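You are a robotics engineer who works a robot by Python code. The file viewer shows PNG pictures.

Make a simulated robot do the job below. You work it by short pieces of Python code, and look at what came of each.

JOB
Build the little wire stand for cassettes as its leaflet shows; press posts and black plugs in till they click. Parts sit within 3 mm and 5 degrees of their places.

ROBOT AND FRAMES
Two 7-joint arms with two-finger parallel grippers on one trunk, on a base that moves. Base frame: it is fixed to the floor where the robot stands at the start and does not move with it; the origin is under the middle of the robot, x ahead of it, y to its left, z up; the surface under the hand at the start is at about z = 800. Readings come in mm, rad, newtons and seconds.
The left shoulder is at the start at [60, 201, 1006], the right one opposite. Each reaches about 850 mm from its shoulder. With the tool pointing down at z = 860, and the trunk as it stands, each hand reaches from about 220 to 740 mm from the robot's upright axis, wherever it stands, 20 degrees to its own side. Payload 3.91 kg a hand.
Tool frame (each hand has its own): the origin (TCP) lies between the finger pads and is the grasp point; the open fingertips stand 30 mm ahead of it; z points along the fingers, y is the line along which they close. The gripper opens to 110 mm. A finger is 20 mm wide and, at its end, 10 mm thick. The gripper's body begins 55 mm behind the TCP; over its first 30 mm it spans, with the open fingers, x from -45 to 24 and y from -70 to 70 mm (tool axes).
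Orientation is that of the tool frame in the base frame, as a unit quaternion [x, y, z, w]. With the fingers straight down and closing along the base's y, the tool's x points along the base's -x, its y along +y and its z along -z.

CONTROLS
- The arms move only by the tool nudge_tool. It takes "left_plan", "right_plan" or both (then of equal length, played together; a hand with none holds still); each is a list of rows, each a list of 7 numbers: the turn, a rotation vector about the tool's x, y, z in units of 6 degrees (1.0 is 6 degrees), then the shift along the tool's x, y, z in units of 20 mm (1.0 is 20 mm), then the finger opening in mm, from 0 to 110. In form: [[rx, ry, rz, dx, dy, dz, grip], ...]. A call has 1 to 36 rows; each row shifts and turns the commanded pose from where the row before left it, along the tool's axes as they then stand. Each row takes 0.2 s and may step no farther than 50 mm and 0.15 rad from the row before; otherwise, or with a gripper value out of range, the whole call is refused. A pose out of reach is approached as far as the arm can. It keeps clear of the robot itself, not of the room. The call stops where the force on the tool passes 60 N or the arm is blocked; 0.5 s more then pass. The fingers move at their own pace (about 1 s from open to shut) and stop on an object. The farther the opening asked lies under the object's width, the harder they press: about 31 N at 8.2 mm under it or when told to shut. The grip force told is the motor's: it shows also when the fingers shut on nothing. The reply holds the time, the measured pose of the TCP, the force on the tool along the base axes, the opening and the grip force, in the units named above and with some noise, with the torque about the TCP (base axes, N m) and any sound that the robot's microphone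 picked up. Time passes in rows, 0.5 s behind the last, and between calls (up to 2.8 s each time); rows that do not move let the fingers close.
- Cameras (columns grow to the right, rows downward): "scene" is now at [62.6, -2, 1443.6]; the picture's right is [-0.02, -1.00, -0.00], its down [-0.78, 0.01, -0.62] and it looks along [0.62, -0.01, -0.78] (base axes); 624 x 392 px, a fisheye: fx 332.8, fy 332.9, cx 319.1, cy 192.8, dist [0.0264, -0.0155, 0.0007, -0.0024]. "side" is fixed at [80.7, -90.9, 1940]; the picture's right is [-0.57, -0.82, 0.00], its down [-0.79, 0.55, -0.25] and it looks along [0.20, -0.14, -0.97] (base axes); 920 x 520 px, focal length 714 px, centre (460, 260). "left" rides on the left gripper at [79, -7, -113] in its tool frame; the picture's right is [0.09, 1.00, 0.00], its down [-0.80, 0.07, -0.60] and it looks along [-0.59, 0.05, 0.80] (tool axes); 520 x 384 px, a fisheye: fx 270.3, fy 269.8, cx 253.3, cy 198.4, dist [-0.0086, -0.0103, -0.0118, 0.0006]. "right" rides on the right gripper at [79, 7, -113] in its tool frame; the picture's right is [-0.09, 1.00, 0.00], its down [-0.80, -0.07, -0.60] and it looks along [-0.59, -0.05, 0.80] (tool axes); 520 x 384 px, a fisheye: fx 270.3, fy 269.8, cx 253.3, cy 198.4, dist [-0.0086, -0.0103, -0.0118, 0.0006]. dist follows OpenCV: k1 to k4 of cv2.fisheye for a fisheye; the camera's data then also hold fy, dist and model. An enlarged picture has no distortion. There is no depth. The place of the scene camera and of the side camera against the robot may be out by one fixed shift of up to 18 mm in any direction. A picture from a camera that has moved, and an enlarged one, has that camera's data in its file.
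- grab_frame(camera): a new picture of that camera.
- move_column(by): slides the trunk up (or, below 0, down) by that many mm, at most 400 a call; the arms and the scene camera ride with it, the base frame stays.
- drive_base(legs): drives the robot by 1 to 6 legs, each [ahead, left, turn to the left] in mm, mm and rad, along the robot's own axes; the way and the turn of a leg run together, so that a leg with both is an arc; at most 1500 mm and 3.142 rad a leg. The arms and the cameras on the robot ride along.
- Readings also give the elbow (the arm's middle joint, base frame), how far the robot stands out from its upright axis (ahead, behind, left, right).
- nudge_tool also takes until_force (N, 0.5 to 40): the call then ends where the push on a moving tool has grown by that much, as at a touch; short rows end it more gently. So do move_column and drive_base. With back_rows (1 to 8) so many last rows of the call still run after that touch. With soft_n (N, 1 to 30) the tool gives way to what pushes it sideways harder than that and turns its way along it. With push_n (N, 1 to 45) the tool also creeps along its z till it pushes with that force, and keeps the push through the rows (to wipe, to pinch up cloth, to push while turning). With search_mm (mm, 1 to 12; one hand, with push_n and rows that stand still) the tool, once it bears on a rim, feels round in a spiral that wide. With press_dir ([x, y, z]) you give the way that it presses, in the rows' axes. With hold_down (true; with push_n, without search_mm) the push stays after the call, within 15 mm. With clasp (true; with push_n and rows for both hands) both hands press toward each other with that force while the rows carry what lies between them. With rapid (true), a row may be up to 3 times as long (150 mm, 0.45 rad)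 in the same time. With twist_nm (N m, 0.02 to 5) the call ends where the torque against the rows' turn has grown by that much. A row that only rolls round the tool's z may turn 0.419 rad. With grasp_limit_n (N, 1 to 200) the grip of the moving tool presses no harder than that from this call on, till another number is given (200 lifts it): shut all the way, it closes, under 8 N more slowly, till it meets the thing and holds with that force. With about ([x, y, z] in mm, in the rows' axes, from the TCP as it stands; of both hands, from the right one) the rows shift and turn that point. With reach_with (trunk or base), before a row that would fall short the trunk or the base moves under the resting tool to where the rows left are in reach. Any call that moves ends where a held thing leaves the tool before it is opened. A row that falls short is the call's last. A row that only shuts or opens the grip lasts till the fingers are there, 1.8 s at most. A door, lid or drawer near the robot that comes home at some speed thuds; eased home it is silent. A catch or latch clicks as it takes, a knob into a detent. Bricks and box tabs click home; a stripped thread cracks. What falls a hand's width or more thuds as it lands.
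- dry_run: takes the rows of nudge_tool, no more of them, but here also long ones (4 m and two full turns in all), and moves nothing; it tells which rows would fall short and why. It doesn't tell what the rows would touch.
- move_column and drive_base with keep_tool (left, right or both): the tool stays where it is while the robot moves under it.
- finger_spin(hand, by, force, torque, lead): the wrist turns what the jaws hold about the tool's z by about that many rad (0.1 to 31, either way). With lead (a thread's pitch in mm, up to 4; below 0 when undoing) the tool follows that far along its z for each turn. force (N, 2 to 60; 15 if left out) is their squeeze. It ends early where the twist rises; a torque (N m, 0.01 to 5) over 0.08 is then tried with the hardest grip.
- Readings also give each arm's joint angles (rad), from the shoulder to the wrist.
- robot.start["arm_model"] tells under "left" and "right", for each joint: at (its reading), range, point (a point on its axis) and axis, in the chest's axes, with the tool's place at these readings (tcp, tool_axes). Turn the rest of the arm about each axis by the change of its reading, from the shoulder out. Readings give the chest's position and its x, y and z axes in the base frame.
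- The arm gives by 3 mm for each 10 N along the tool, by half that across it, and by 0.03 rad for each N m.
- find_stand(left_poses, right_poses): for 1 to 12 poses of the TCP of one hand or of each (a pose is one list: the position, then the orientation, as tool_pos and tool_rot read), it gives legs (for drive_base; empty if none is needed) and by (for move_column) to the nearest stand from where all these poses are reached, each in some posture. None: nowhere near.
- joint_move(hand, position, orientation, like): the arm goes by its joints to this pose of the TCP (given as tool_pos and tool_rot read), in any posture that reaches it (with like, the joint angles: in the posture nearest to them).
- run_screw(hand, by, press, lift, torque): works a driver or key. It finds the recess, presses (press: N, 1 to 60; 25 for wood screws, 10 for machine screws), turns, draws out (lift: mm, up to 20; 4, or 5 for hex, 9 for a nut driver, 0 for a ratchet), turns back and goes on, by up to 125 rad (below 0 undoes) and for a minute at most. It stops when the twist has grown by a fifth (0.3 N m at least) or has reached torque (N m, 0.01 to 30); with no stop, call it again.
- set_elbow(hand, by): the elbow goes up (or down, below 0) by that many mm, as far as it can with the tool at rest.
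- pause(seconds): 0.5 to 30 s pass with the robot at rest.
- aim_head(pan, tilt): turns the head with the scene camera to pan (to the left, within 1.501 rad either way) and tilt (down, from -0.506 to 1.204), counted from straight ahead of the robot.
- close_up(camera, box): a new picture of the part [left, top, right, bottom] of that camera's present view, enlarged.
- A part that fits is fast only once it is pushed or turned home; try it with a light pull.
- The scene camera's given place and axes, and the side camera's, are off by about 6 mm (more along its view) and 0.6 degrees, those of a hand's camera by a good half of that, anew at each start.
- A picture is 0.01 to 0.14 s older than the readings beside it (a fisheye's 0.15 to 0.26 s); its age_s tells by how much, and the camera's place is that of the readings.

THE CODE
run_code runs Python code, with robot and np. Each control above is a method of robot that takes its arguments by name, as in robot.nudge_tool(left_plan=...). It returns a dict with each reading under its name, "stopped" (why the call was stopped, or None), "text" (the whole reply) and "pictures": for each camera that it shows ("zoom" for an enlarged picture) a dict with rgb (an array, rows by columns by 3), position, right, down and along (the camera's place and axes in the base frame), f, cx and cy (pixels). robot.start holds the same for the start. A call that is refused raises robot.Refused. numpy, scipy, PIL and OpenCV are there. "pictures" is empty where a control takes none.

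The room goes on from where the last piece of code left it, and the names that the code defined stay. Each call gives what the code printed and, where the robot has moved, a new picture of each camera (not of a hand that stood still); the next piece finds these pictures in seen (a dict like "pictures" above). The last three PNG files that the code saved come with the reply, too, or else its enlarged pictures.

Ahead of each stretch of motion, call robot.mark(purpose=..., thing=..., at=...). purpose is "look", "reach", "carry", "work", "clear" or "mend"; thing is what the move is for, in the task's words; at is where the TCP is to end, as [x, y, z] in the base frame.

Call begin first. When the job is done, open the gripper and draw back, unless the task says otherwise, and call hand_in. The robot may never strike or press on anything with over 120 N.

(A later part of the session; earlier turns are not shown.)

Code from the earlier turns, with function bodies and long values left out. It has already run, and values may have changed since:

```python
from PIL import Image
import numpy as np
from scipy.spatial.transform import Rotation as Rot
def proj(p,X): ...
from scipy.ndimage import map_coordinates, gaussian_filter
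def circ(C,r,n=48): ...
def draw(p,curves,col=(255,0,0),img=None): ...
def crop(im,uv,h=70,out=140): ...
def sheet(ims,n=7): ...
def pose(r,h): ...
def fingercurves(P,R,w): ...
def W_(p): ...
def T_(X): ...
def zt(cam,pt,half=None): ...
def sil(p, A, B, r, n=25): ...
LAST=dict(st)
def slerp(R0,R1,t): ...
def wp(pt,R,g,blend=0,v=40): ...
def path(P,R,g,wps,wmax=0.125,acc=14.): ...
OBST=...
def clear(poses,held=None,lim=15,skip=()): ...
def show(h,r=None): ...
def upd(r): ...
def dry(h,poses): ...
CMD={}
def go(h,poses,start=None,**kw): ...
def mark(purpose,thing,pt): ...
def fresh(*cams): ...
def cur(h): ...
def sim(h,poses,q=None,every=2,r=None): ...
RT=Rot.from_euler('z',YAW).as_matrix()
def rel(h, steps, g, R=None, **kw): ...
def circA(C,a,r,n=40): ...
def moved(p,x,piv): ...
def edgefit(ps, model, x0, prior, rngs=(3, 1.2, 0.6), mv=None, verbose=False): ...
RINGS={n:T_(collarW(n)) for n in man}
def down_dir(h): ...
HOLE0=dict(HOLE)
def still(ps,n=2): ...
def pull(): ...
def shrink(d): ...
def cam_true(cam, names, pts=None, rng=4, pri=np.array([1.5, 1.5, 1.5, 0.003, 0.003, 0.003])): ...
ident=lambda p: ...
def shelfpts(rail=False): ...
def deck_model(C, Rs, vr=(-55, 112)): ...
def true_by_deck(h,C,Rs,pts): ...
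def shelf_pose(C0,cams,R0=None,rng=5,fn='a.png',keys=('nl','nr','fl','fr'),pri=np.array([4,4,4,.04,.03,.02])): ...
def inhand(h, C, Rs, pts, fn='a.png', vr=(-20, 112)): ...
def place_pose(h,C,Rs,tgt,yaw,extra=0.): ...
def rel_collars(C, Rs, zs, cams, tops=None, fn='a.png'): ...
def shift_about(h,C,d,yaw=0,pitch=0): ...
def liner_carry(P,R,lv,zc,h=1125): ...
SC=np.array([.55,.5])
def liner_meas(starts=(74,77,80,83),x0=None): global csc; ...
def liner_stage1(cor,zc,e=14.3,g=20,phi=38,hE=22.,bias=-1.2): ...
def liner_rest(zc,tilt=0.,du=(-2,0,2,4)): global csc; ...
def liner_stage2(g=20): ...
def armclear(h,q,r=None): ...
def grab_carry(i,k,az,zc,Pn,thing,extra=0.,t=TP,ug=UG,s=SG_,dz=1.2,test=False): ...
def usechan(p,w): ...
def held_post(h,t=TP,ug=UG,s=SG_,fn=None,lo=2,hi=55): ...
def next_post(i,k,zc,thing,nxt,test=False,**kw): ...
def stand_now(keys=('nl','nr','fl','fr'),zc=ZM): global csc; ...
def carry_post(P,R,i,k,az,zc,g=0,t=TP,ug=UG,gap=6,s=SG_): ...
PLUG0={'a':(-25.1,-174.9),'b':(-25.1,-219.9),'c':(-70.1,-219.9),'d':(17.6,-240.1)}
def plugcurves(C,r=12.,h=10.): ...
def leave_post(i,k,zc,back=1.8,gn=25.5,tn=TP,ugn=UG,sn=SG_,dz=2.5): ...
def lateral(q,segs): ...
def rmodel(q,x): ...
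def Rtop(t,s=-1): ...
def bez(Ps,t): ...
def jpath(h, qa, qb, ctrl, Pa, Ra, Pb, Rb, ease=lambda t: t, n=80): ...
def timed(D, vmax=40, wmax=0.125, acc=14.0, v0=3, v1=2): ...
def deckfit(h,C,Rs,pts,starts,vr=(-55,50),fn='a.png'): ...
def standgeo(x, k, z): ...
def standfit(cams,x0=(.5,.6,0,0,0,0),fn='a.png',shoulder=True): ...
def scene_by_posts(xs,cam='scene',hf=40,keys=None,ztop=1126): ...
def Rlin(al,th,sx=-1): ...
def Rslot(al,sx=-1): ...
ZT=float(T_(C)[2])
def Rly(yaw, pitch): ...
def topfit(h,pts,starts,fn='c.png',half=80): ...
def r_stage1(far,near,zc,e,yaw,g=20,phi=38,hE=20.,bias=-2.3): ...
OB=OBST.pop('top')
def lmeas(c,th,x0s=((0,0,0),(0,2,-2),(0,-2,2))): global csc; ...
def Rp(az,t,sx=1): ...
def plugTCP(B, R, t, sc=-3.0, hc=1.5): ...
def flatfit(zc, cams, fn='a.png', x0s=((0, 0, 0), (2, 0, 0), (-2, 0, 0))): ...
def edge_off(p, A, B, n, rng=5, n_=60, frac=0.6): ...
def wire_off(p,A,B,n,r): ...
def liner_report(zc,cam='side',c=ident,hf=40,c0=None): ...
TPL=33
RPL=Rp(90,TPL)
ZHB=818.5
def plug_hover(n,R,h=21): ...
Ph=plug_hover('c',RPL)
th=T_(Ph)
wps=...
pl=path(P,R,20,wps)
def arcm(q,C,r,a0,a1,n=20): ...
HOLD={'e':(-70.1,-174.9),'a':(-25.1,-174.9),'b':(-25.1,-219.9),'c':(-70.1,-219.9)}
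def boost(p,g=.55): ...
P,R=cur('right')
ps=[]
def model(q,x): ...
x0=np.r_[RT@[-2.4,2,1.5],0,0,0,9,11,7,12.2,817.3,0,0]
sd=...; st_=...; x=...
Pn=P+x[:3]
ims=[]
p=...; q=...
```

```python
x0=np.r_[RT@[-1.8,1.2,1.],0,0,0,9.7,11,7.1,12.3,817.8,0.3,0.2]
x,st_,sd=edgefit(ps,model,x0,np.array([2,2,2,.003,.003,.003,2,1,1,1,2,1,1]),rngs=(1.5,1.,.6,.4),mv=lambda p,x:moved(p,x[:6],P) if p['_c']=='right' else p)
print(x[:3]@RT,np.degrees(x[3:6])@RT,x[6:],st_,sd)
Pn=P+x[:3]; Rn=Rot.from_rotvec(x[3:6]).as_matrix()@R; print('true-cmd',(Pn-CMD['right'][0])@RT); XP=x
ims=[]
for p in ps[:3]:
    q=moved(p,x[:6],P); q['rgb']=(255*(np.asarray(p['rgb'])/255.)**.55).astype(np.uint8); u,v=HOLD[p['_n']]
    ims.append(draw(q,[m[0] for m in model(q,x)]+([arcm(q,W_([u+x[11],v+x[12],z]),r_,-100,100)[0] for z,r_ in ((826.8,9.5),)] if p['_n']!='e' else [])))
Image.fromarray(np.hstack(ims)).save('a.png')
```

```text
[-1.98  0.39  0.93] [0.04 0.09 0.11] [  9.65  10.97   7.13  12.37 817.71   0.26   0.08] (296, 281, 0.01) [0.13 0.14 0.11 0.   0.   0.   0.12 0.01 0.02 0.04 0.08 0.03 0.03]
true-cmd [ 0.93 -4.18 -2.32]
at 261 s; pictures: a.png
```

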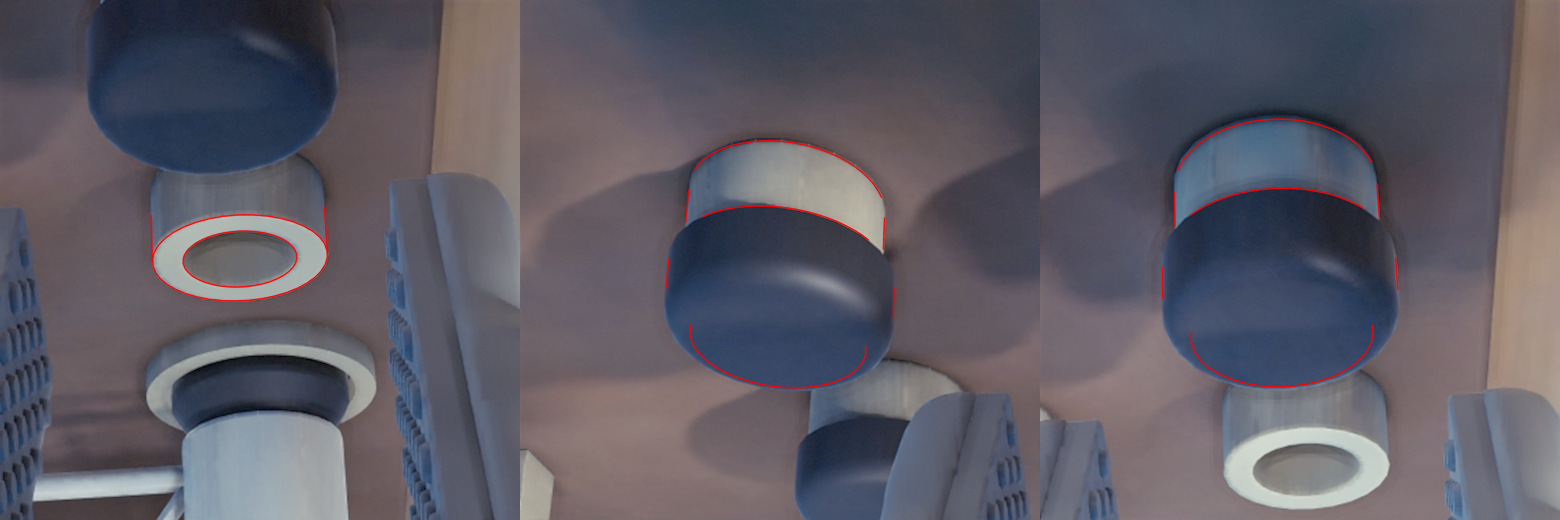

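```python
ZHB=817.7; RH=12.4
for n in HOLD: HOLD[n]=(HOLD[n][0]+.26,HOLD[n][1]+.08)
for n in 'abc': PLUG0[n]=HOLD[n]
CMD['right']=(Pn,CMD['right'][1])
SCP,HCP=-1.5,1.3
Pg=plugTCP([*PLUG0['c'],ZHB],RPL,TPL,SCP,HCP); P,R=CMD['right']; d=(Pg-P)@RT; print(d)
mark('reach','black plug',T_(Pg))
pl=[(P+RT@(d*[.7,.7,.35]),R,33),(P+RT@(d*[1,1,.75]),R,32),(Pg,R,31),(Pg,R,31),(Pg,R,31)]
r=go('right',pl,start=CMD['right'],until_force=4)
def plugfit(names,held=None,x0=(-2,.5,1),fn='a.png',half=40,extra=None):
    # true hand pose from the holders (e: empty ones) and heads
    fresh('right'); P,R=cur('right'); ps=[]
    for n,full in names:
        p=boost(zt('right',[*HOLD[n],818],half)); p['_n']=n; p['_f']=full; ps.append(p)
    def model(q,x):
        u,v=HOLD[q['_n']]; f=lambda z:W_([u,v,z]); m=[arcm(q,f(808),10.97,110,250,24)]+[(X,N,0) for X,N in sil(q,f(808.5),f(813),10.97,6)]
        if q['_f']: m+=[arcm(q,f(ZHB),12.37,135,225,20)]+[(X,N,0) for X,N in sil(q,f(ZHB+.5),f(ZHB+4.5),12.37,6)]
        else: m+=[arcm(q,f(817.65),10.97,-180,180,40),arcm(q,f(817.65),7.13,-180,180,40)]
        return m
    best=None
    for dz in (0,-1.5,1.5):
        x,st_,sd=edgefit(ps,model,np.r_[RT@(np.array(x0,float)+[0,0,dz]),0,0,0],np.array([2,2,2,.002,.002,.002]),rngs=(1.6,1.,.6,.4),mv=lambda p,x:moved(p,x,P))
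        if best is None or st_[1]>best[1][1]: best=(x,st_,sd)
    x,st_,sd=best; Pn=P+x[:3]; Rn=Rot.from_rotvec(x[3:6]).as_matrix()@R
    print('true-rep',x[:3]@RT,np.degrees(x[3:])@RT,st_,sd[:3],'true-cmd',(Pn-CMD['right'][0])@RT,np.degrees(Rot.from_matrix(Rn@CMD['right'][1].T).as_rotvec()@RT))
    ims=[]
    for p in ps:
        q=moved(p,x,P); q['rgb']=(255*(np.asarray(p['rgb'])/255.)**.55).astype(np.uint8); ims.append(draw(q,[m[0] for m in model(q,x)]+fingercurves(Pn,Rn,LAST['right_width'])))
    Image.fromarray(np.hstack(ims)).save(fn); return Pn,Rn
Pn,Rn=plugfit([('c',1),('b',1),('e',0)])
```

```text
[ -0.67   5.76 -19.68]
t 262.8 stopped None | right joints allow a turn about the tool's z of: [6.283, -3.84]
 err [ 1.38 -2.08  0.36] [-0.05 -0.04  0.09]
right T [ -70.12 -228.59  851.9 ] z [-0.    0.54 -0.84] x [ 0.   -0.84 -0.54] w 31.6 gf 0.1 F [-0.18 -0.08  0.2 ] M [-0.01 -0.01  0.01] q [0.215, 0.972, 0.192, 2.258, -0.188, -0.281, -1.141]
true-rep [-2.74  2.15 -0.62] [-0.02 -0.05  0.11] (218, 209, 0.008) [0.08 0.06 0.06] true-cmd [-1.36  0.07 -0.26] [-0.07 -0.09  0.2 ]
at 263 s; pictures: scene, right, side, a.png
```

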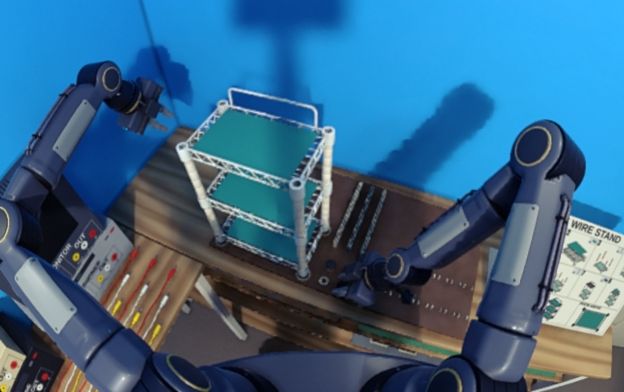

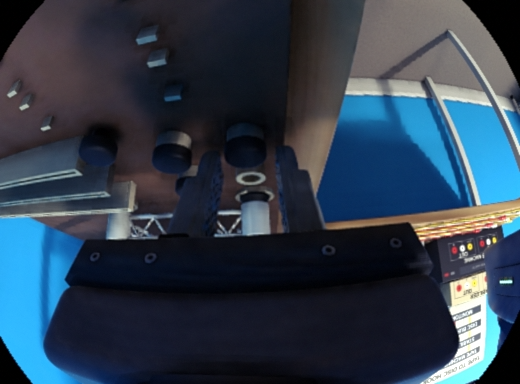

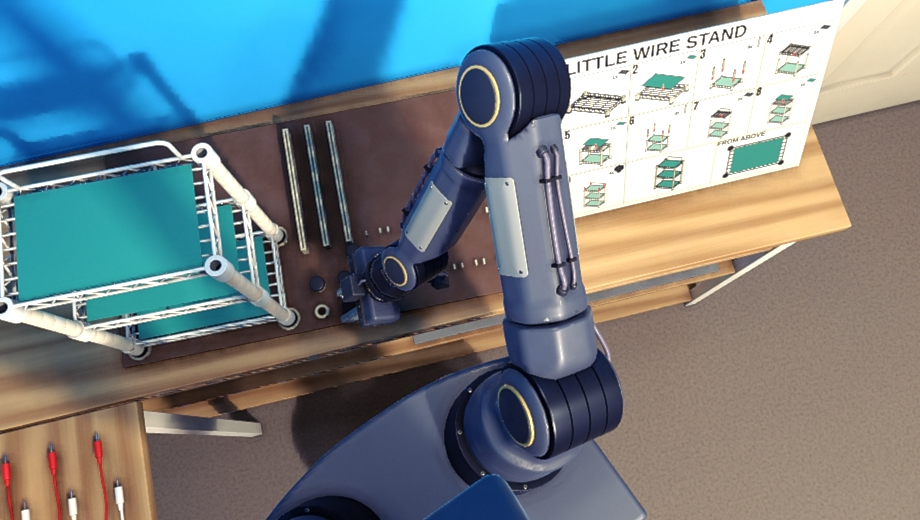

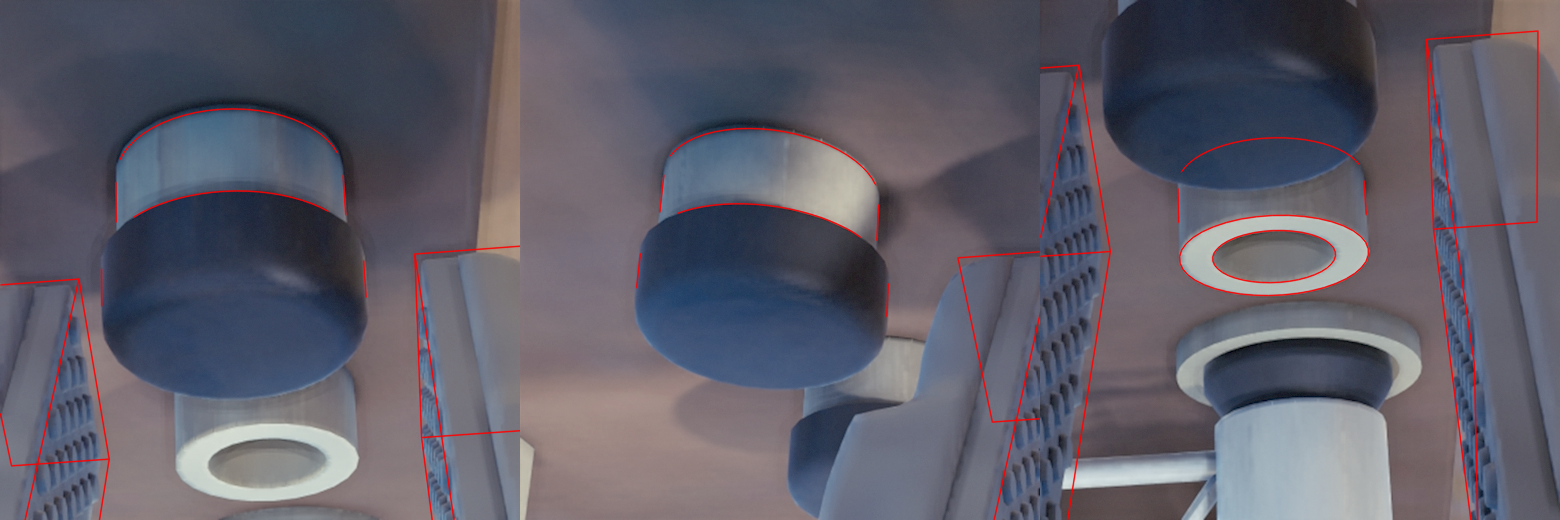

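```python
COL={k:np.array([SC[0]+HOLE0[k][0]-np.radians(.1)*HOLE0[k][1],SC[1]+HOLE0[k][1]+np.radians(.1)*HOLE0[k][0],ZT]) for k in HOLE0}
for k in COL: COL[k]=(COL[k]+RINGS['U_'+k])/2
print(COL)
def plug_close(du):
    R=CMD['right'][1]; s=(R.T@RT@np.array(du,float)/20).tolist()
    r=robot.nudge_tool(right_plan=[[0,0,0,*s,27.5],[0,0,0,0,0,0,0]]); upd(r); show('right'); CMD['right']=(CMD['right'][0]+RT@np.array(du,float),R); return r
def plugpts(B): return np.vstack([circ(B+[0,0,z],r,12) for z,r in ((-10,6.3),(0,12.4),(9,12.4))])
Bc=W_([*PLUG0['c'],ZHB]); Ptrue=Pn+RT@[1.2,0,0]
BT=Rn.T@(Bc-Ptrue); BT[1]=0; print('head underside in tool',BT)
HELD=(plugpts(Bc)-Ptrue)@Rn
def hoverP(k,R,h=15): return W_(COL[k]+[0,0,h])-R@BT
r=plug_close([.8,0,0]); OBST.pop('Plugc',None)
P,R=CMD['right']; t0=T_(P); Ph=hoverP('nr',RPL); th=T_(Ph)
wps=[wp(t0+[0,0,45],R,0,25,30),wp([-70,-215,th[2]+22],R,0,70,40),wp(th+[0,-8,20],R,0,16,30),dict(P=Ph,R=RPL,g=0,b=0,v=20)]
pl=path(P,R,0,wps); cl=clear(pl,HELD,lim=20); d=dry('right',pl); print(len(pl),cl,d)
if 21<LAST['right_width']<26 and d.startswith('every'):
    mark('carry','black plug',th)
    r=go('right',still(pl),start=CMD['right'])
    fresh(); P,R=cur('right')
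    p=zt('right',COL['nr']+[0,0,8],50); p['rgb']=(255*(np.asarray(p['rgb'])/255.)**.6).astype(np.uint8)
    Image.fromarray(draw(p,[circ(W_(COL['nr']),12.45),circ(W_(COL['nr']),6.85),circ(P+R@BT,12.4)]+fingercurves(P,R,LAST['right_width']))).save('a.png')
    p=zt('side',COL['nr']+[0,0,8],35); Image.fromarray(np.asarray(p['rgb']).astype(np.uint8)).save('b.png')
    p=zt('scene',COL['nr']+[0,0,8],26); Image.fromarray(np.asarray(p['rgb']).astype(np.uint8)).save('c.png')
```

```text
{'fl': array([  70.24,  120.65, 1158.9 ]), 'fr': array([  70.8 , -119.35, 1159.37]), 'nl': array([ -69.76,  120.33, 1159.09]), 'nr': array([ -69.2 , -119.67, 1159.56])}
head underside in tool [ 9.33  0.   31.67]
t 263.4 stopped None | right joints allow a turn about the tool's z of: [6.283, -3.84]
right T [ -69.7 -228.3  850.9] z [ 0.    0.54 -0.84] x [ 0.   -0.84 -0.54] w 22.9 gf 30.5 F [ 0.05 -0.63  0.2 ] M [ 0.    0.   -0.02] q [0.211, 0.969, 0.19, 2.258, -0.188, -0.284, -1.141]
15 {('held', 'bench'): (9.7, 0), ('held', 'Plugb'): (19.5, 0), ('held', 'top'): (4.8, 14), ('fing', 'top'): (15.9, 14)} every row is in reach
t 266.9 stopped None | right joints allow a turn about the tool's z of: [3.665, -3.316]
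 err [-0.06  1.08  1.08] [ 0.06 -0.46  0.17]
right T [ -70.51 -128.05 1208.5 ] z [ 0.    0.54 -0.84] x [ 0.   -0.84 -0.54] w 21.8 gf 31.1 F [-1.3  -0.02 -0.1 ] M [0.01 0.03 0.01] q [-0.148, 0.262, 0.545, 1.812, -0.169, 0.822, -0.456]
at 267 s; pictures: scene, right, side, a.png, b.png, c.png
```

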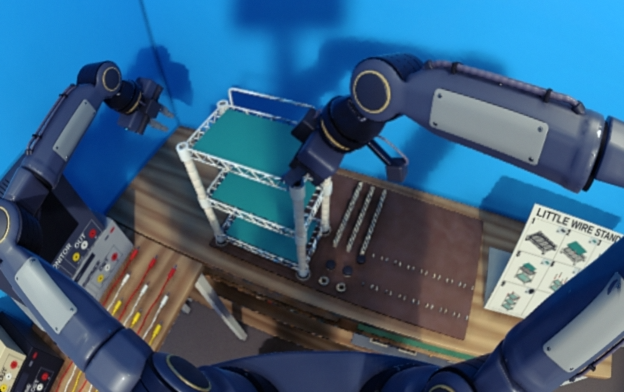

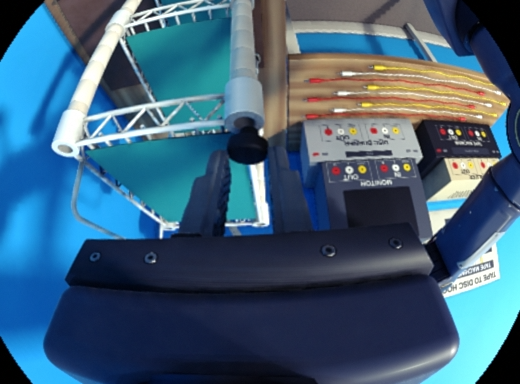

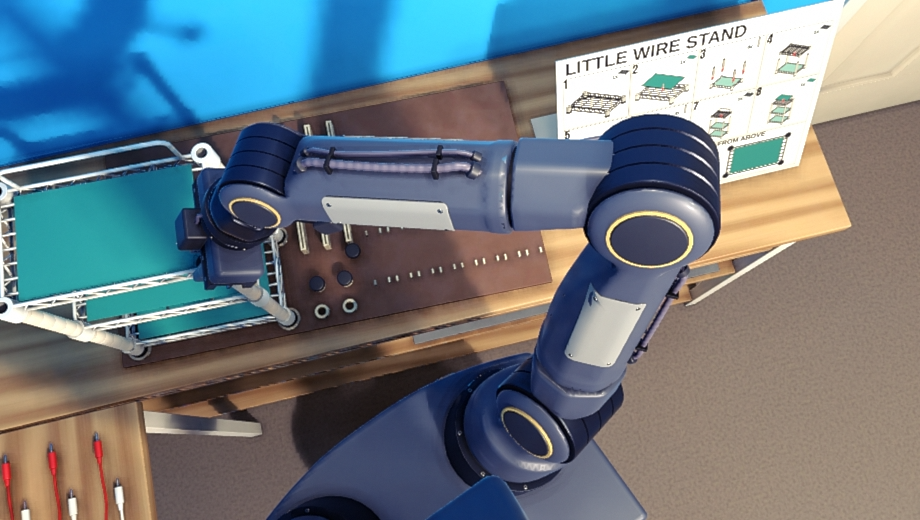

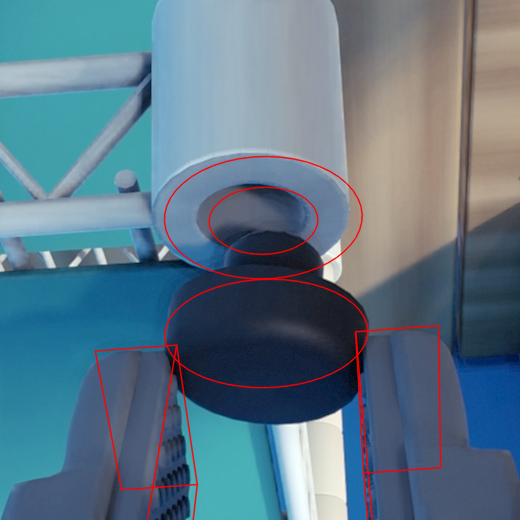

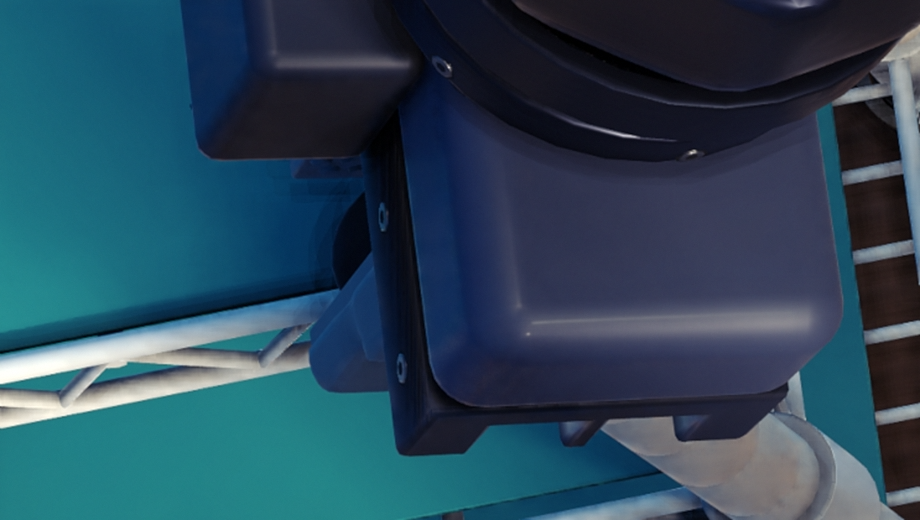

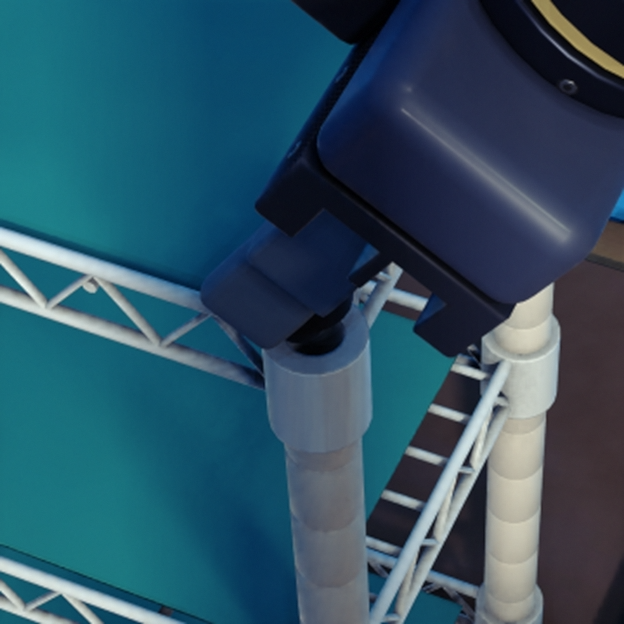

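```python
def colfit(k,others=(),fn='a.png',x0s=((-1.5,1,0),(-1.5,1,-1.5),(0,0,0),(-2,2,1.5)),bars=()):
    # true hand pose from the top collars; then the held plug's place
    fresh('right'); P,R=cur('right'); ps=[]
    for n in (k,)+tuple(others):
        p=boost(zt('right',COL[n]+[0,0,4 if n==k else -12],48),.7); p['_n']=n; ps.append(p)
    def model(q,x):
        n=q['_n']; C=W_(COL[n])
        m=[(X,N,0) for X,N in sil(q,C-[0,0,28],C-[0,0,2],12.45,20)]
        if n==k: m+=[arcm(q,C,12.45,60,300,40),arcm(q,C,6.85,80,280,24),arcm(q,C-[0,0,30],12.45,130,230,16)]
        else: m+=[arcm(q,C,12.45,-180,180,40),arcm(q,C,6.85,-180,180,24)]
        return m
    best=None
    for x0 in x0s:
        x,st_,sd=edgefit(ps,model,np.r_[RT@np.array(x0,float),0,0,0],np.array([2,2,2,.002,.002,.002]),rngs=(1.6,1.,.6,.4),mv=lambda p,x:moved(p,x,P))
        if best is None or st_[1]>best[1][1]: best=(x,st_,sd)
    x,st_,sd=best; Pn=P+x[:3]; Rn=Rot.from_rotvec(x[3:6]).as_matrix()@R
    print('true-rep',x[:3]@RT,np.degrees(x[3:])@RT,st_,sd[:3],'true-cmd',(Pn-CMD['right'][0])@RT,np.degrees(Rot.from_matrix(Rn@CMD['right'][1].T).as_rotvec()@RT))
    qs=[moved(p,x,P) for p in ps]; ims=[]
    for q in qs:
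        q['rgb']=(255*(np.asarray(q['rgb'])/255.)**.6).astype(np.uint8); B=Pn+Rn@BT
        ims.append(draw(q,[m[0] for m in model(q,x)]+([arcm(q,B,12.4,100,260)[0],arcm(q,B-[0,0,8.6],5.6,90,270)[0],arcm(q,B+[0,0,9],9.7,-90,90)[0]] if q['_n']==k else [])))
    Image.fromarray(np.hstack(ims)).save(fn)
    off=T_(Pn+Rn@BT)-COL[k]; print('plug - collar',off); return off
off=colfit('nr',['fr'])
```

```text
true-rep [-1.54  0.65  0.19] [-0.08  0.06  0.03] (172, 164, 0.007) [0.04 0.13 0.11] true-cmd [-1.6   1.73  1.27] [-0.02 -0.4   0.2 ]
plug - collar [-1.41  1.72 16.27]
at 267 s; pictures: a.png
```

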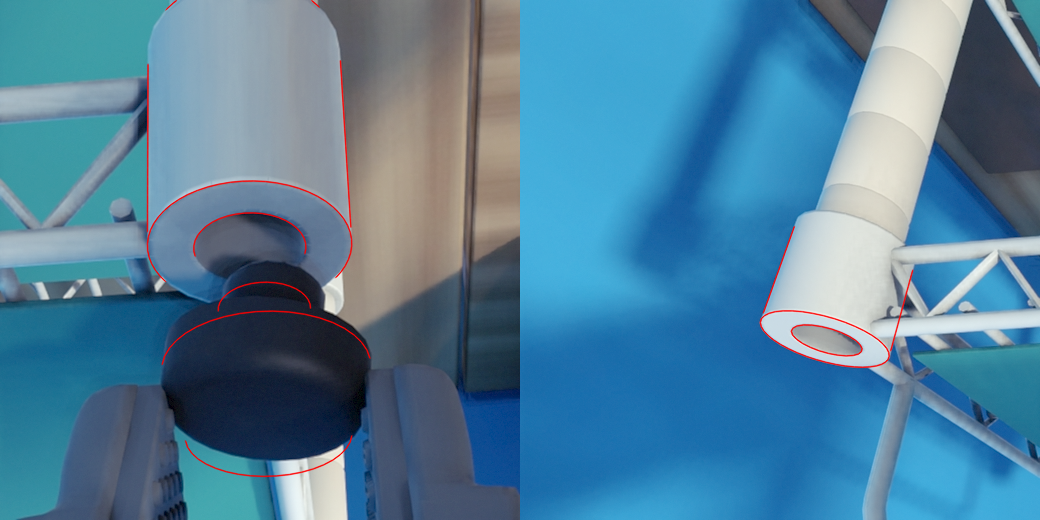

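```python
def arcA(q,C,a,r,a0,a1,n=20):
    w=C-q['position']; w=w-a*(w@a); w/=np.linalg.norm(w); s=np.cross(a,w); th=np.radians(np.linspace(a0,a1,n)); e=np.cos(th)[:,None]*w+np.sin(th)[:,None]*s
    return (C+r*e,e,0)
def fillet(q,C,a,ro,rf,a0,a1,n=30):
    # silhouette of the head's rounded edge (tube centre circle at C)
    X,e,_=arcA(q,C,a,ro-rf,a0,a1,n); v=X-q['position']; v/=np.linalg.norm(v,axis=1)[:,None]; t=np.cross(a,e); N=np.cross(t,v); N/=np.linalg.norm(N,axis=1)[:,None]
    N*=np.sign((N*(e+a*.5)).sum(1))[:,None]; return (X+rf*N,N,0)
def heldplug(fn='a.png',x0s=((0,0,0,0,0),(0,0,0,-7,0),(0,0,0,-12,0)),L=None,half=32):
    fresh('right'); P,R=cur('right'); Rr=R; B0=P+R@BT; q=boost(zt('right',T_(B0),half),.55)
    ax=np.array([-np.sin(np.radians(TPL)),0,-np.cos(np.radians(TPL))])   # plug's up in the tool
    def geo(x):
        Q=Rot.from_rotvec(np.radians(x[3])*np.array([0,1.,0])+np.radians(x[4])*np.cross([0,1.,0],ax)).as_matrix()
        return P+R@(BT+x[:3]),R@Q@ax
    def model(q,x):
        B,a=geo(x); Lp=x[5]
        return [arcA(q,B,a,12.37,100,145,14),arcA(q,B,a,12.37,215,260,14),arcA(q,B,a,12.37,150,210,12),fillet(q,B+a*6.3,a,12.37,2.7,-55,55),arcA(q,B-a*Lp,a,5.1,130,230,16)]+[(X,N,0) for X,N in sil(q,B-a*(Lp-1.6),B-a*(Lp-4),6.3,6)]+[(X,N,0) for X,N in sil(q,B+a*.3,B+a*2.5,12.37,5)]
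    best=None
    for x0 in x0s:
      for L0 in ((9,11,12.4) if L is None else (L,)):
        x,st_,sd=edgefit([q],model,np.r_[x0,L0],np.array([1.5,.6,1.5,10,6,2 if L is None else .05]),rngs=(2,1.2,.6,.4))
        if best is None or st_[1]>best[1][1]: best=(x,st_,sd)
    x,st_,sd=best; B,a=geo(x); print(x,st_,sd,'axis (table)',np.round(a@RT,3).tolist())
    q['rgb']=(255*(np.asarray(q['rgb'])/255.)**.5).astype(np.uint8); Image.fromarray(np.hstack([draw(q,[m[0] for m in model(q,x)]),q['rgb']])).save(fn); return x,R.T@(B-P),R.T@a
xh,Bt,at=heldplug()
```

```text
[0.18 0.27 3.95 0.25 6.9  9.85] (100, 97, 0.025) [0.17 0.03 0.34 0.28 0.22 0.08] axis (table) [0.112, 0.004, 0.994]
at 267 s; pictures: a.png
```

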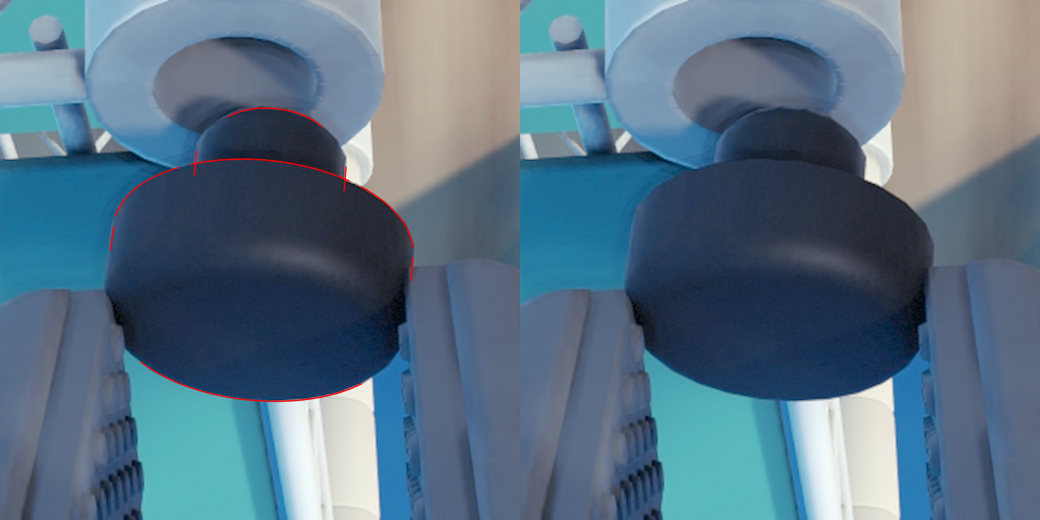

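```python
fresh(); P,R=cur('right'); csc=cam_true('scene',['U_fl','U_nl'])
def plug_world(off,Bt,at):
    R=CMD['right'][1]; return W_(COLK+off)+R@(Bt-BT),R@at
COLK=COL['nr']; B,a=plug_world(off,Bt,at); print(T_(B)-COLK,T_(B-a*9.85)-COLK)
def plugdraw(B,a): return [circA(B,a,12.37),circA(B+a*6.3,a,12.37),circA(B-a*8.6,a,6.3),circA(B-a*9.85,a,5.1)]
ims=[]
for cam,c,hf in (('scene',csc,14),('side',ident,22)):
    q=c(zt(cam,COLK+[0,0,8],hf)); q['rgb']=(255*(np.asarray(q['rgb'])/255.)**.5).astype(np.uint8)
    uv=proj(q,W_(COLK+[0,0,8]))[0]
    ims+=[crop(draw(q,plugdraw(B,a)+[circ(W_(COLK),12.45),circ(W_(COLK),6.85)]),uv,200,400),crop(draw(q,[]),uv,200,400)]
Image.fromarray(sheet(ims,4)).save('a.png')
```

```text
scene ['U_fl', 'U_nl'] [ 0.71  0.17 -0.9 ] [-0.06  0.04  0.05] res 0.02
[-1.68  3.72 12.85] [-2.86  3.68  3.07]
at 267 s; pictures: a.png
```

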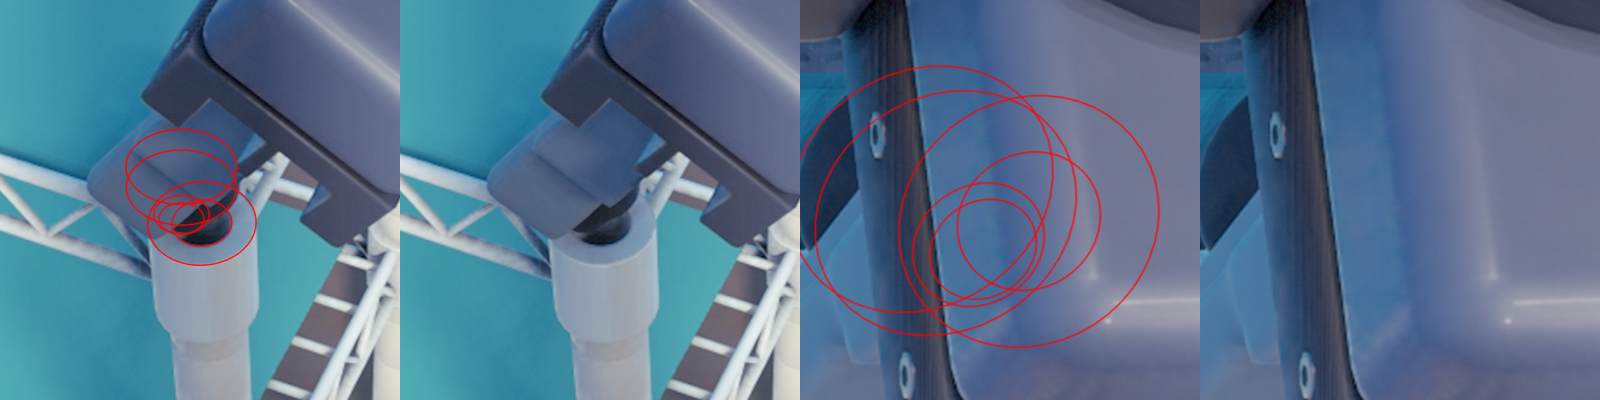

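```python
tip=T_(B-a*9.85)-COLK; d=np.r_[shrink(-tip[:2]),-1.2]; print(d)
mark('work','black plug',T_(CMD['right'][0])+[d[0],d[1],-13])
r=rel('right',[[d[0]*.7,d[1]*.7,d[2]*.3],[d[0]*.3,d[1]*.3,d[2]*.7]],0)
z0=T_(pose(LAST,'right')[0])
r=rel('right',[[0,0,0]]*3,0,push_n=20,press_dir=down_dir('right'),search_mm=3)
print([l for l in r['text'].split('\n') if not l.startswith(('left_','right_','chest','time'))]); print('moved',T_(pose(LAST,'right')[0])-z0)
CMD['right']=pose(LAST,'right')
fresh(); p=zt('right',COLK+[0,0,4],40); p['rgb']=(255*(np.asarray(p['rgb'])/255.)**.55).astype(np.uint8); Image.fromarray(p['rgb']).save('a.png')
p=zt('scene',COLK+[0,0,4],18); Image.fromarray((255*(np.asarray(p['rgb'])/255.)**.55).astype(np.uint8)).save('b.png')
```

```text
[ 2.19 -2.81 -1.2 ]
t 267.5 stopped None | right joints allow a turn about the tool's z of: [3.665, -3.316]
right T [ -66.9  -129.11 1207.2 ] z [ 0.    0.54 -0.84] x [ 0.   -0.84 -0.54] w 21.8 gf 31.0 F [ 0.22 -0.01 -0.8 ] M [0.01 0.02 0.02] q [-0.14, 0.26, 0.543, 1.813, -0.164, 0.82, -0.466]
t 271.1 stopped stopped in row 3 (right hand): it sank and bears again, or is held from two sides; the commanded pose is now the measured one | right joints allow a turn about the tool's z of: [3.665, -3.316] / the right tool went since the first touch: [-0.9, -1.5, -6.7] / heard: snap / stopped in row 3 (right hand): it sank and bears again, or is held from two sides; the commanded pose is now the measured one
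right T [ -67.29 -130.47 1196.7 ] z [ 0.01  0.56 -0.83] x [ 0.   -0.83 -0.56] w 21.5 gf 30.5 F [-0.01 -0.98  0.8 ] M [-0.02 -0.04 -0.04] q [-0.119, 0.257, 0.543, 1.861, -0.152, 0.756, -0.489]
["right joints allow a turn about the tool's z of: [3.665, -3.316]", 'the right tool went since the first touch: [-0.9, -1.5, -6.7]', 'trunk travel left (down, up): [-580.0, 10.0]', 'robot x, y, heading: [0.0, 2.4, 0.005]', 'stands out: [664.0, 287.0, 541.0, 378.0]', 'head pan, tilt: [-0.017, 0.901]', 'heard: snap', 'stopped in row 3 (right hand): it sank and bears again, or is held from two sides; the commanded pose is now the measured one']
moved [ -0.39  -1.37 -10.5 ]
at 271 s; pictures: scene, right, side, a.png, b.png
```

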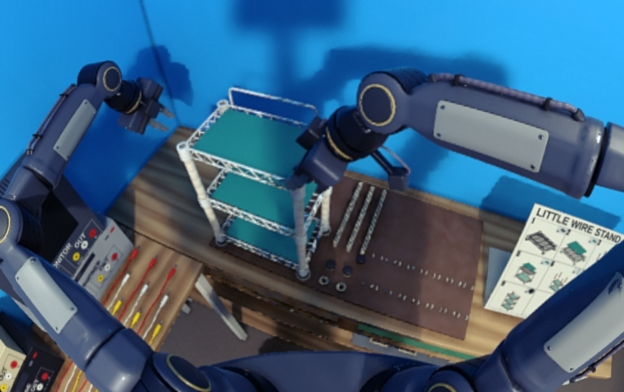

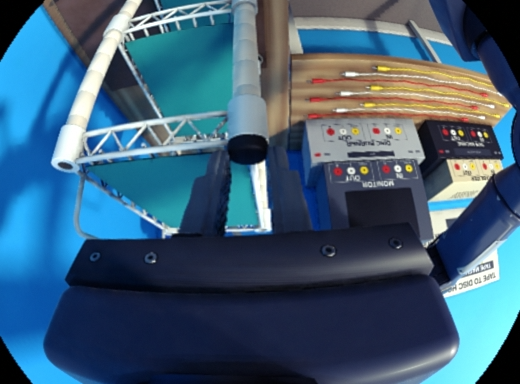

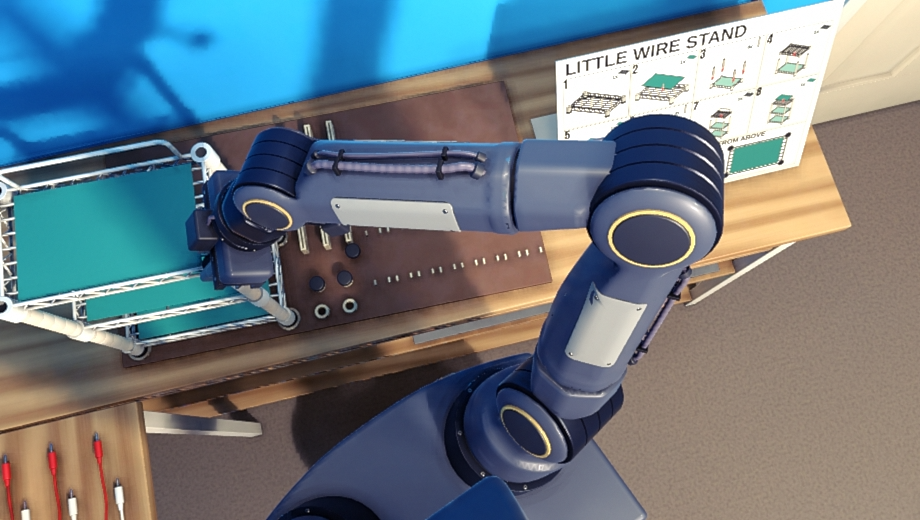

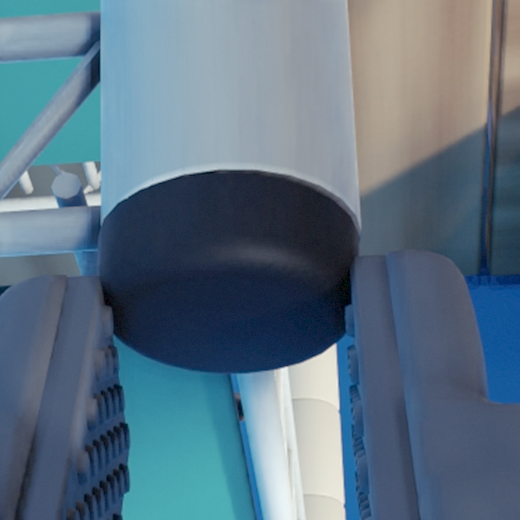

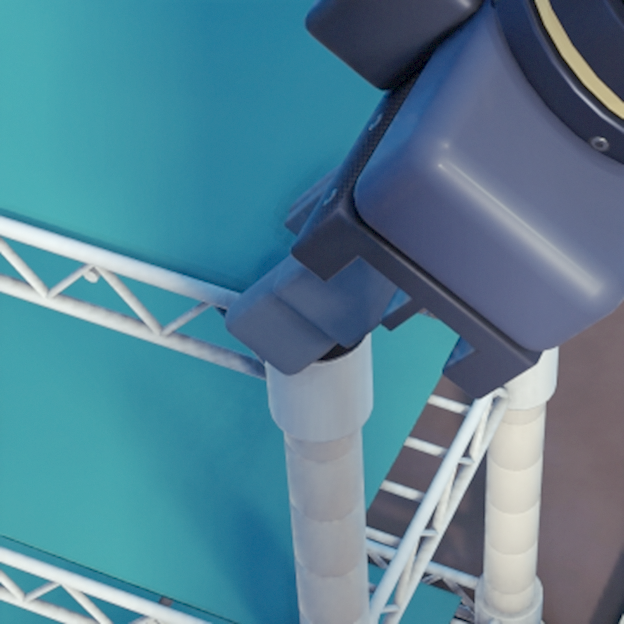

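```python
def plugpull():
    r=rel('right',[[0,0,.9]]*2+[[0,0,0]]*2,0); print('mean',np.array(r['right_mean force'])@RT)
    fresh('right'); p=zt('right',COLK+[0,0,2],34); Image.fromarray((255*(np.asarray(p['rgb'])/255.)**.55).astype(np.uint8)).save('a.png'); return r
mark('work','black plug',T_(CMD['right'][0])+[0,0,1.8])
r=plugpull()
def to_plug(n,Rn_,t,via,h=19,g=33):
    P,R=CMD['right']; P=P-[0,0,1.6]; t0=T_(P); Ph=plugTCP([*PLUG0[n],ZHB+h],Rn_,t,SCP,HCP); th=T_(Ph)
    wps=[dict(P=P+[0,0,14]-R[:,2]*12,R=R,g=g,b=14,v=26)]+[wp(v,slerp(R,Rn_,f),g,b,40) for v,f,b in via]+[wp(th+[0,-6,100],Rn_,g,30,40),dict(P=Ph,R=Rn_,g=g,b=0,v=34)]
    return [(P,R,0),(P,R,g)],path(P,R,g,wps),th
R20=Rp(90,20); SCP,HCP=-3.,.4
o,pl,th=to_plug('a',R20,20,[([-35,-205,1205],.6,50)])
print(th,len(pl),clear(pl,lim=25)); q=sim('right',pl,every=3); print(armclear('right',q),dry('right',pl))
```

```text
t 272.0 stopped None | right joints allow a turn about the tool's z of: [3.665, -3.316]
right T [ -66.5  -130.03 1196.9 ] z [ 0.01  0.56 -0.83] x [ 0.   -0.83 -0.56] w 21.5 gf 31.0 F [ 0.18 -0.68 -2.3 ] M [-0.03 -0.   -0.02] q [-0.12, 0.257, 0.543, 1.859, -0.152, 0.759, -0.487]
mean [ 0.04 -0.83 -1.72]
[ -24.84 -178.68  868.71] 14 {('fing', 'top'): (16.0, 0), ('body', 'B'): (22.7, 13), ('fing', 'Pluga'): (8.3, 13)}
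0 [-0.11  0.25  0.55  1.84 -0.14  0.79 -0.5 ] 0.0 elbow [-176. -532. 1448.]
3 [ 0.    0.2   0.49  1.86 -0.15  0.93 -0.65] 0.0 elbow [-187. -548. 1448.]
6 [-0.04  0.42  0.37  2.01 -0.33  0.63 -0.56] 0.0 elbow [-127. -509. 1429.]
9 [-0.14  0.7   0.15  2.03 -0.51  0.33 -0.46] 0.0 elbow [ -70. -439. 1389.]
12 [-0.19  0.91  0.02  1.99 -0.56  0.12 -0.44] 0.0 elbow [ -41. -388. 1347.]
13 [-0.19  0.93  0.01  1.99 -0.56  0.11 -0.44] 0.0 elbow [ -39. -383. 1343.]
('post_nr_1005', 70) every row is in reach
at 272 s; pictures: scene, side, a.png
```

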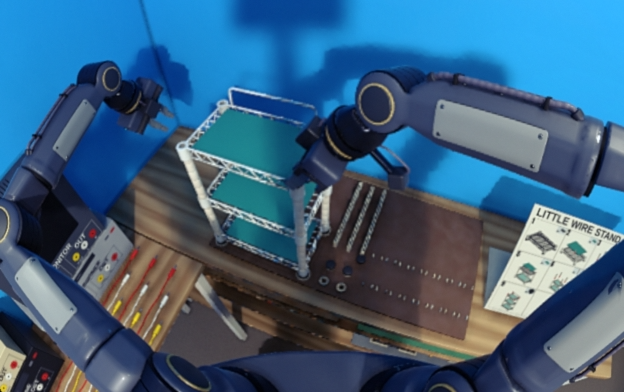

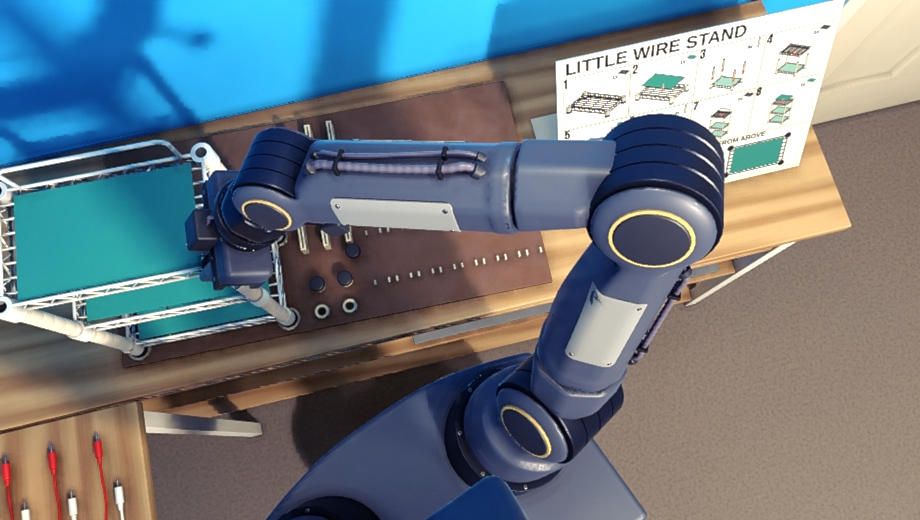

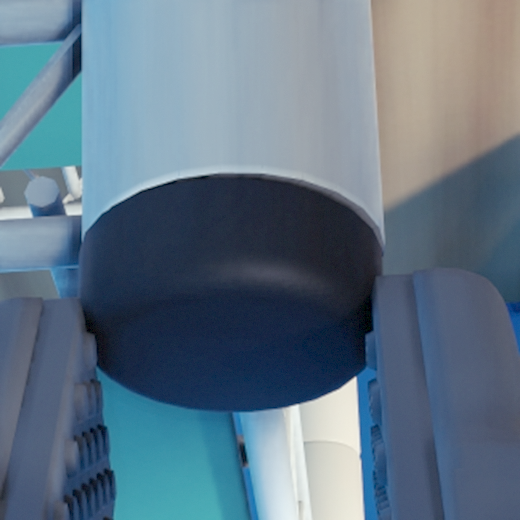

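```python
cl=clear(pl[3:],lim=30); print(cl)
assert min(v[0] for k,v in cl.items() if not k[1].startswith('Plug'))>15
mark('clear','black plug',T_(o[0][0])); r=go('right',o,start=CMD['right'])
mark('reach','black plug',th); r=go('right',still(pl),start=CMD['right'])
Pn,Rn=plugfit([('a',1),('e',0)],x0=(-2,1.2,.3))
```

```text
{('body', 'B'): (22.7, 10), ('fing', 'B'): (26.5, 10), ('fing', 'Pluga'): (8.3, 10), ('fing', 'bench'): (29.1, 10)}
t 273.1 stopped None | right joints allow a turn about the tool's z of: [3.665, -3.316]
 err [ 0.38 -1.11 -3.32] [ 0.02 -0.22  0.04]
right T [ -68.46 -129.78 1196.  ] z [ 0.01  0.56 -0.83] x [ 0.   -0.83 -0.56] w 32.5 gf 0.0 F [ 0.53 -0.21  0.6 ] M [-0.03 -0.01  0.03] q [-0.12, 0.258, 0.541, 1.859, -0.154, 0.757, -0.487]
t 276.3 stopped None | right joints allow a turn about the tool's z of: [5.236, -3.316]
 err [-1.13 -1.08 -4.28] [ 0.2  -0.09  0.39]
right T [ -27.31 -177.06  867.3 ] z [-0.    0.34 -0.94] x [ 0.   -0.94 -0.34] w 32.5 gf 0.0 F [0.14 0.17 0.3 ] M [-0.01  0.02  0.01] q [-0.197, 0.937, 0.003, 1.998, -0.592, 0.093, -0.407]
true-rep [-1.54  1.72  0.03] [0.06 0.1  0.09] (176, 167, 0.005) [0.14 0.12 0.12] true-cmd [-2.67  0.65 -4.24] [0.26 0.01 0.49]
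at 276 s; pictures: scene, right, side, a.png
```

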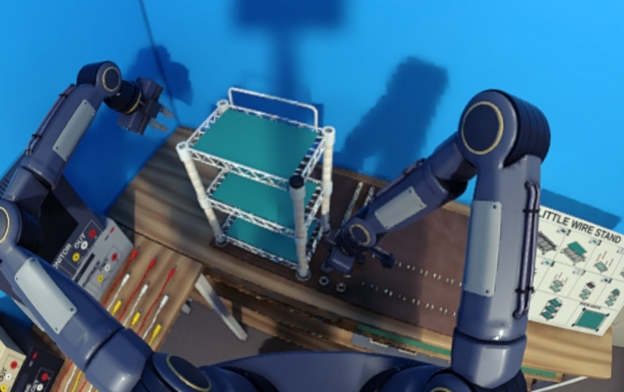

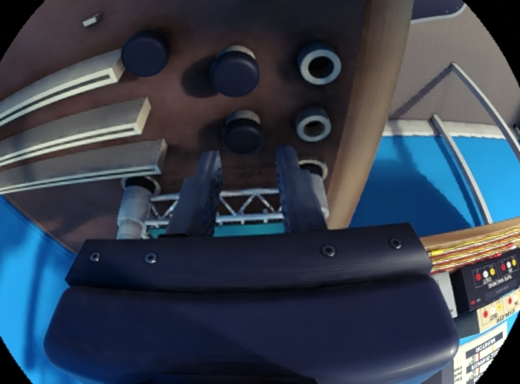

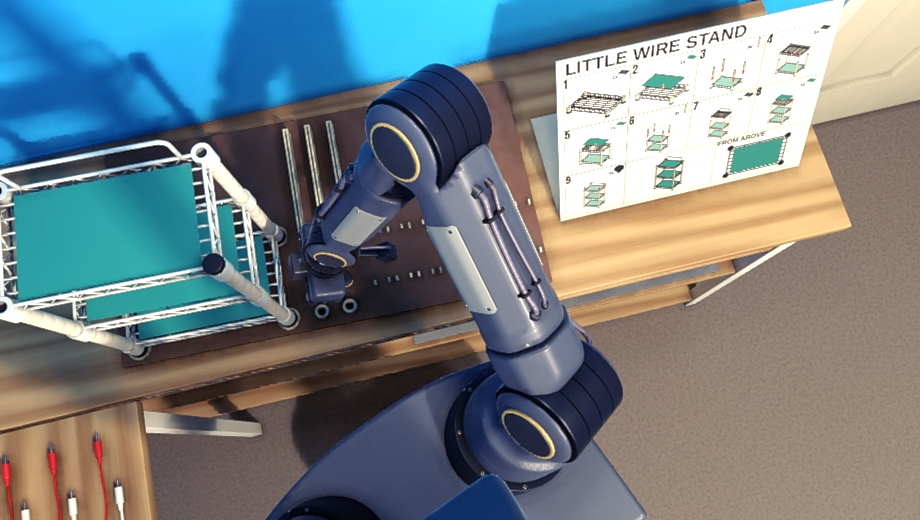

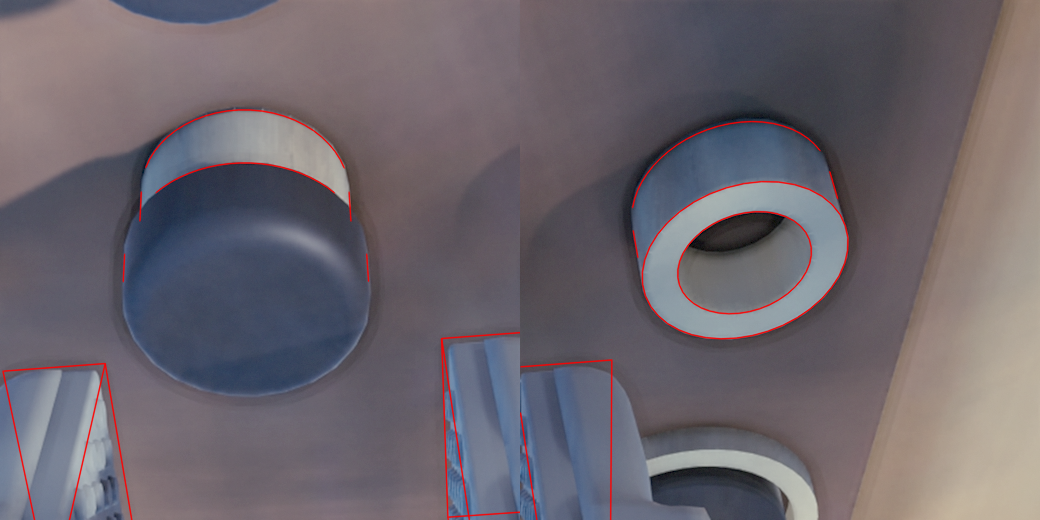

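```python
P,R=cur('right'); xcam=np.r_[Pn-P,Rot.from_matrix(Rn@R.T).as_rotvec()]
q=boost(moved(zt('right',[*PLUG0['d'],822],40),xcam,P),.5)
def dmodel(q,x):
    B=W_(x[:3]); a=np.array([0,0,1.])
    return [arcA(q,B,a,12.37,110,250,24),fillet(q,B+a*6.3,a,12.37,2.7,-75,75)]
x,st_,sd=edgefit([q],dmodel,np.array([*PLUG0['d'],817.8]),np.array([2,2,.5]),rngs=(2,1,.5)); print('plug d',x,st_,sd); DB=x
q['rgb']=(255*(np.asarray(q['rgb'])/255.)**.5).astype(np.uint8); Image.fromarray(draw(q,[m[0] for m in dmodel(q,x)])).save('b.png')
def plug_down(n,Pn,Rc,t,zb=None):
    CMD['right']=(Pn,CMD['right'][1]); Pg=plugTCP([*PLUG0[n],zb or ZHB],Rc,t,SCP,HCP); P,R=CMD['right']; d=(Pg-P)@RT; print('down',d)
    dl=np.r_[shrink(d[:2]),d[2]]; Pg=P+RT@dl
    mark('reach','black plug',T_(Pg))
    return go('right',[(P+RT@(dl*[.8,.8,.25]),R,33),(P+RT@(dl*[1,1,.7]),R,32),(Pg,R,31),(Pg,R,31),(Pg,R,31)],start=CMD['right'],until_force=4)
r=plug_down('a',Pn,R20,20)
Pn,Rn=plugfit([('a',1),('e',0)],x0=(-2,1.6,0))
print('vs wanted',(Pn-plugTCP([*PLUG0['a'],ZHB],R20,20,SCP,HCP))@RT)
```

```text
plug d [  17.87 -239.75  816.99] (49, 40, 0.107) [0.08 0.07 0.19]
down [  2.67  -0.65 -14.76]
t 278.0 stopped None | right joints allow a turn about the tool's z of: [5.236, -3.316]
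 err [ 2.22 -2.24  0.99] [ 0.11 -0.44  0.37]
right T [ -25.91 -177.01  851.8 ] z [ 0.    0.34 -0.94] x [ 0.01 -0.94 -0.34] w 30.7 gf 0.1 F [-0.41 -0.07 -0.6 ] M [-0.04 -0.02 -0.03] q [-0.208, 0.979, -0.026, 1.986, -0.597, 0.054, -0.407]
true-rep [-2.25  2.49 -0.28] [0.07 0.02 0.05] (176, 168, 0.006) [0.08 0.1  0.1 ] true-cmd [-0.03  0.25  0.71] [ 0.18 -0.42  0.41]
vs wanted [-1.1   0.51  0.71]
at 278 s; pictures: scene, right, side, b.png, a.png
```

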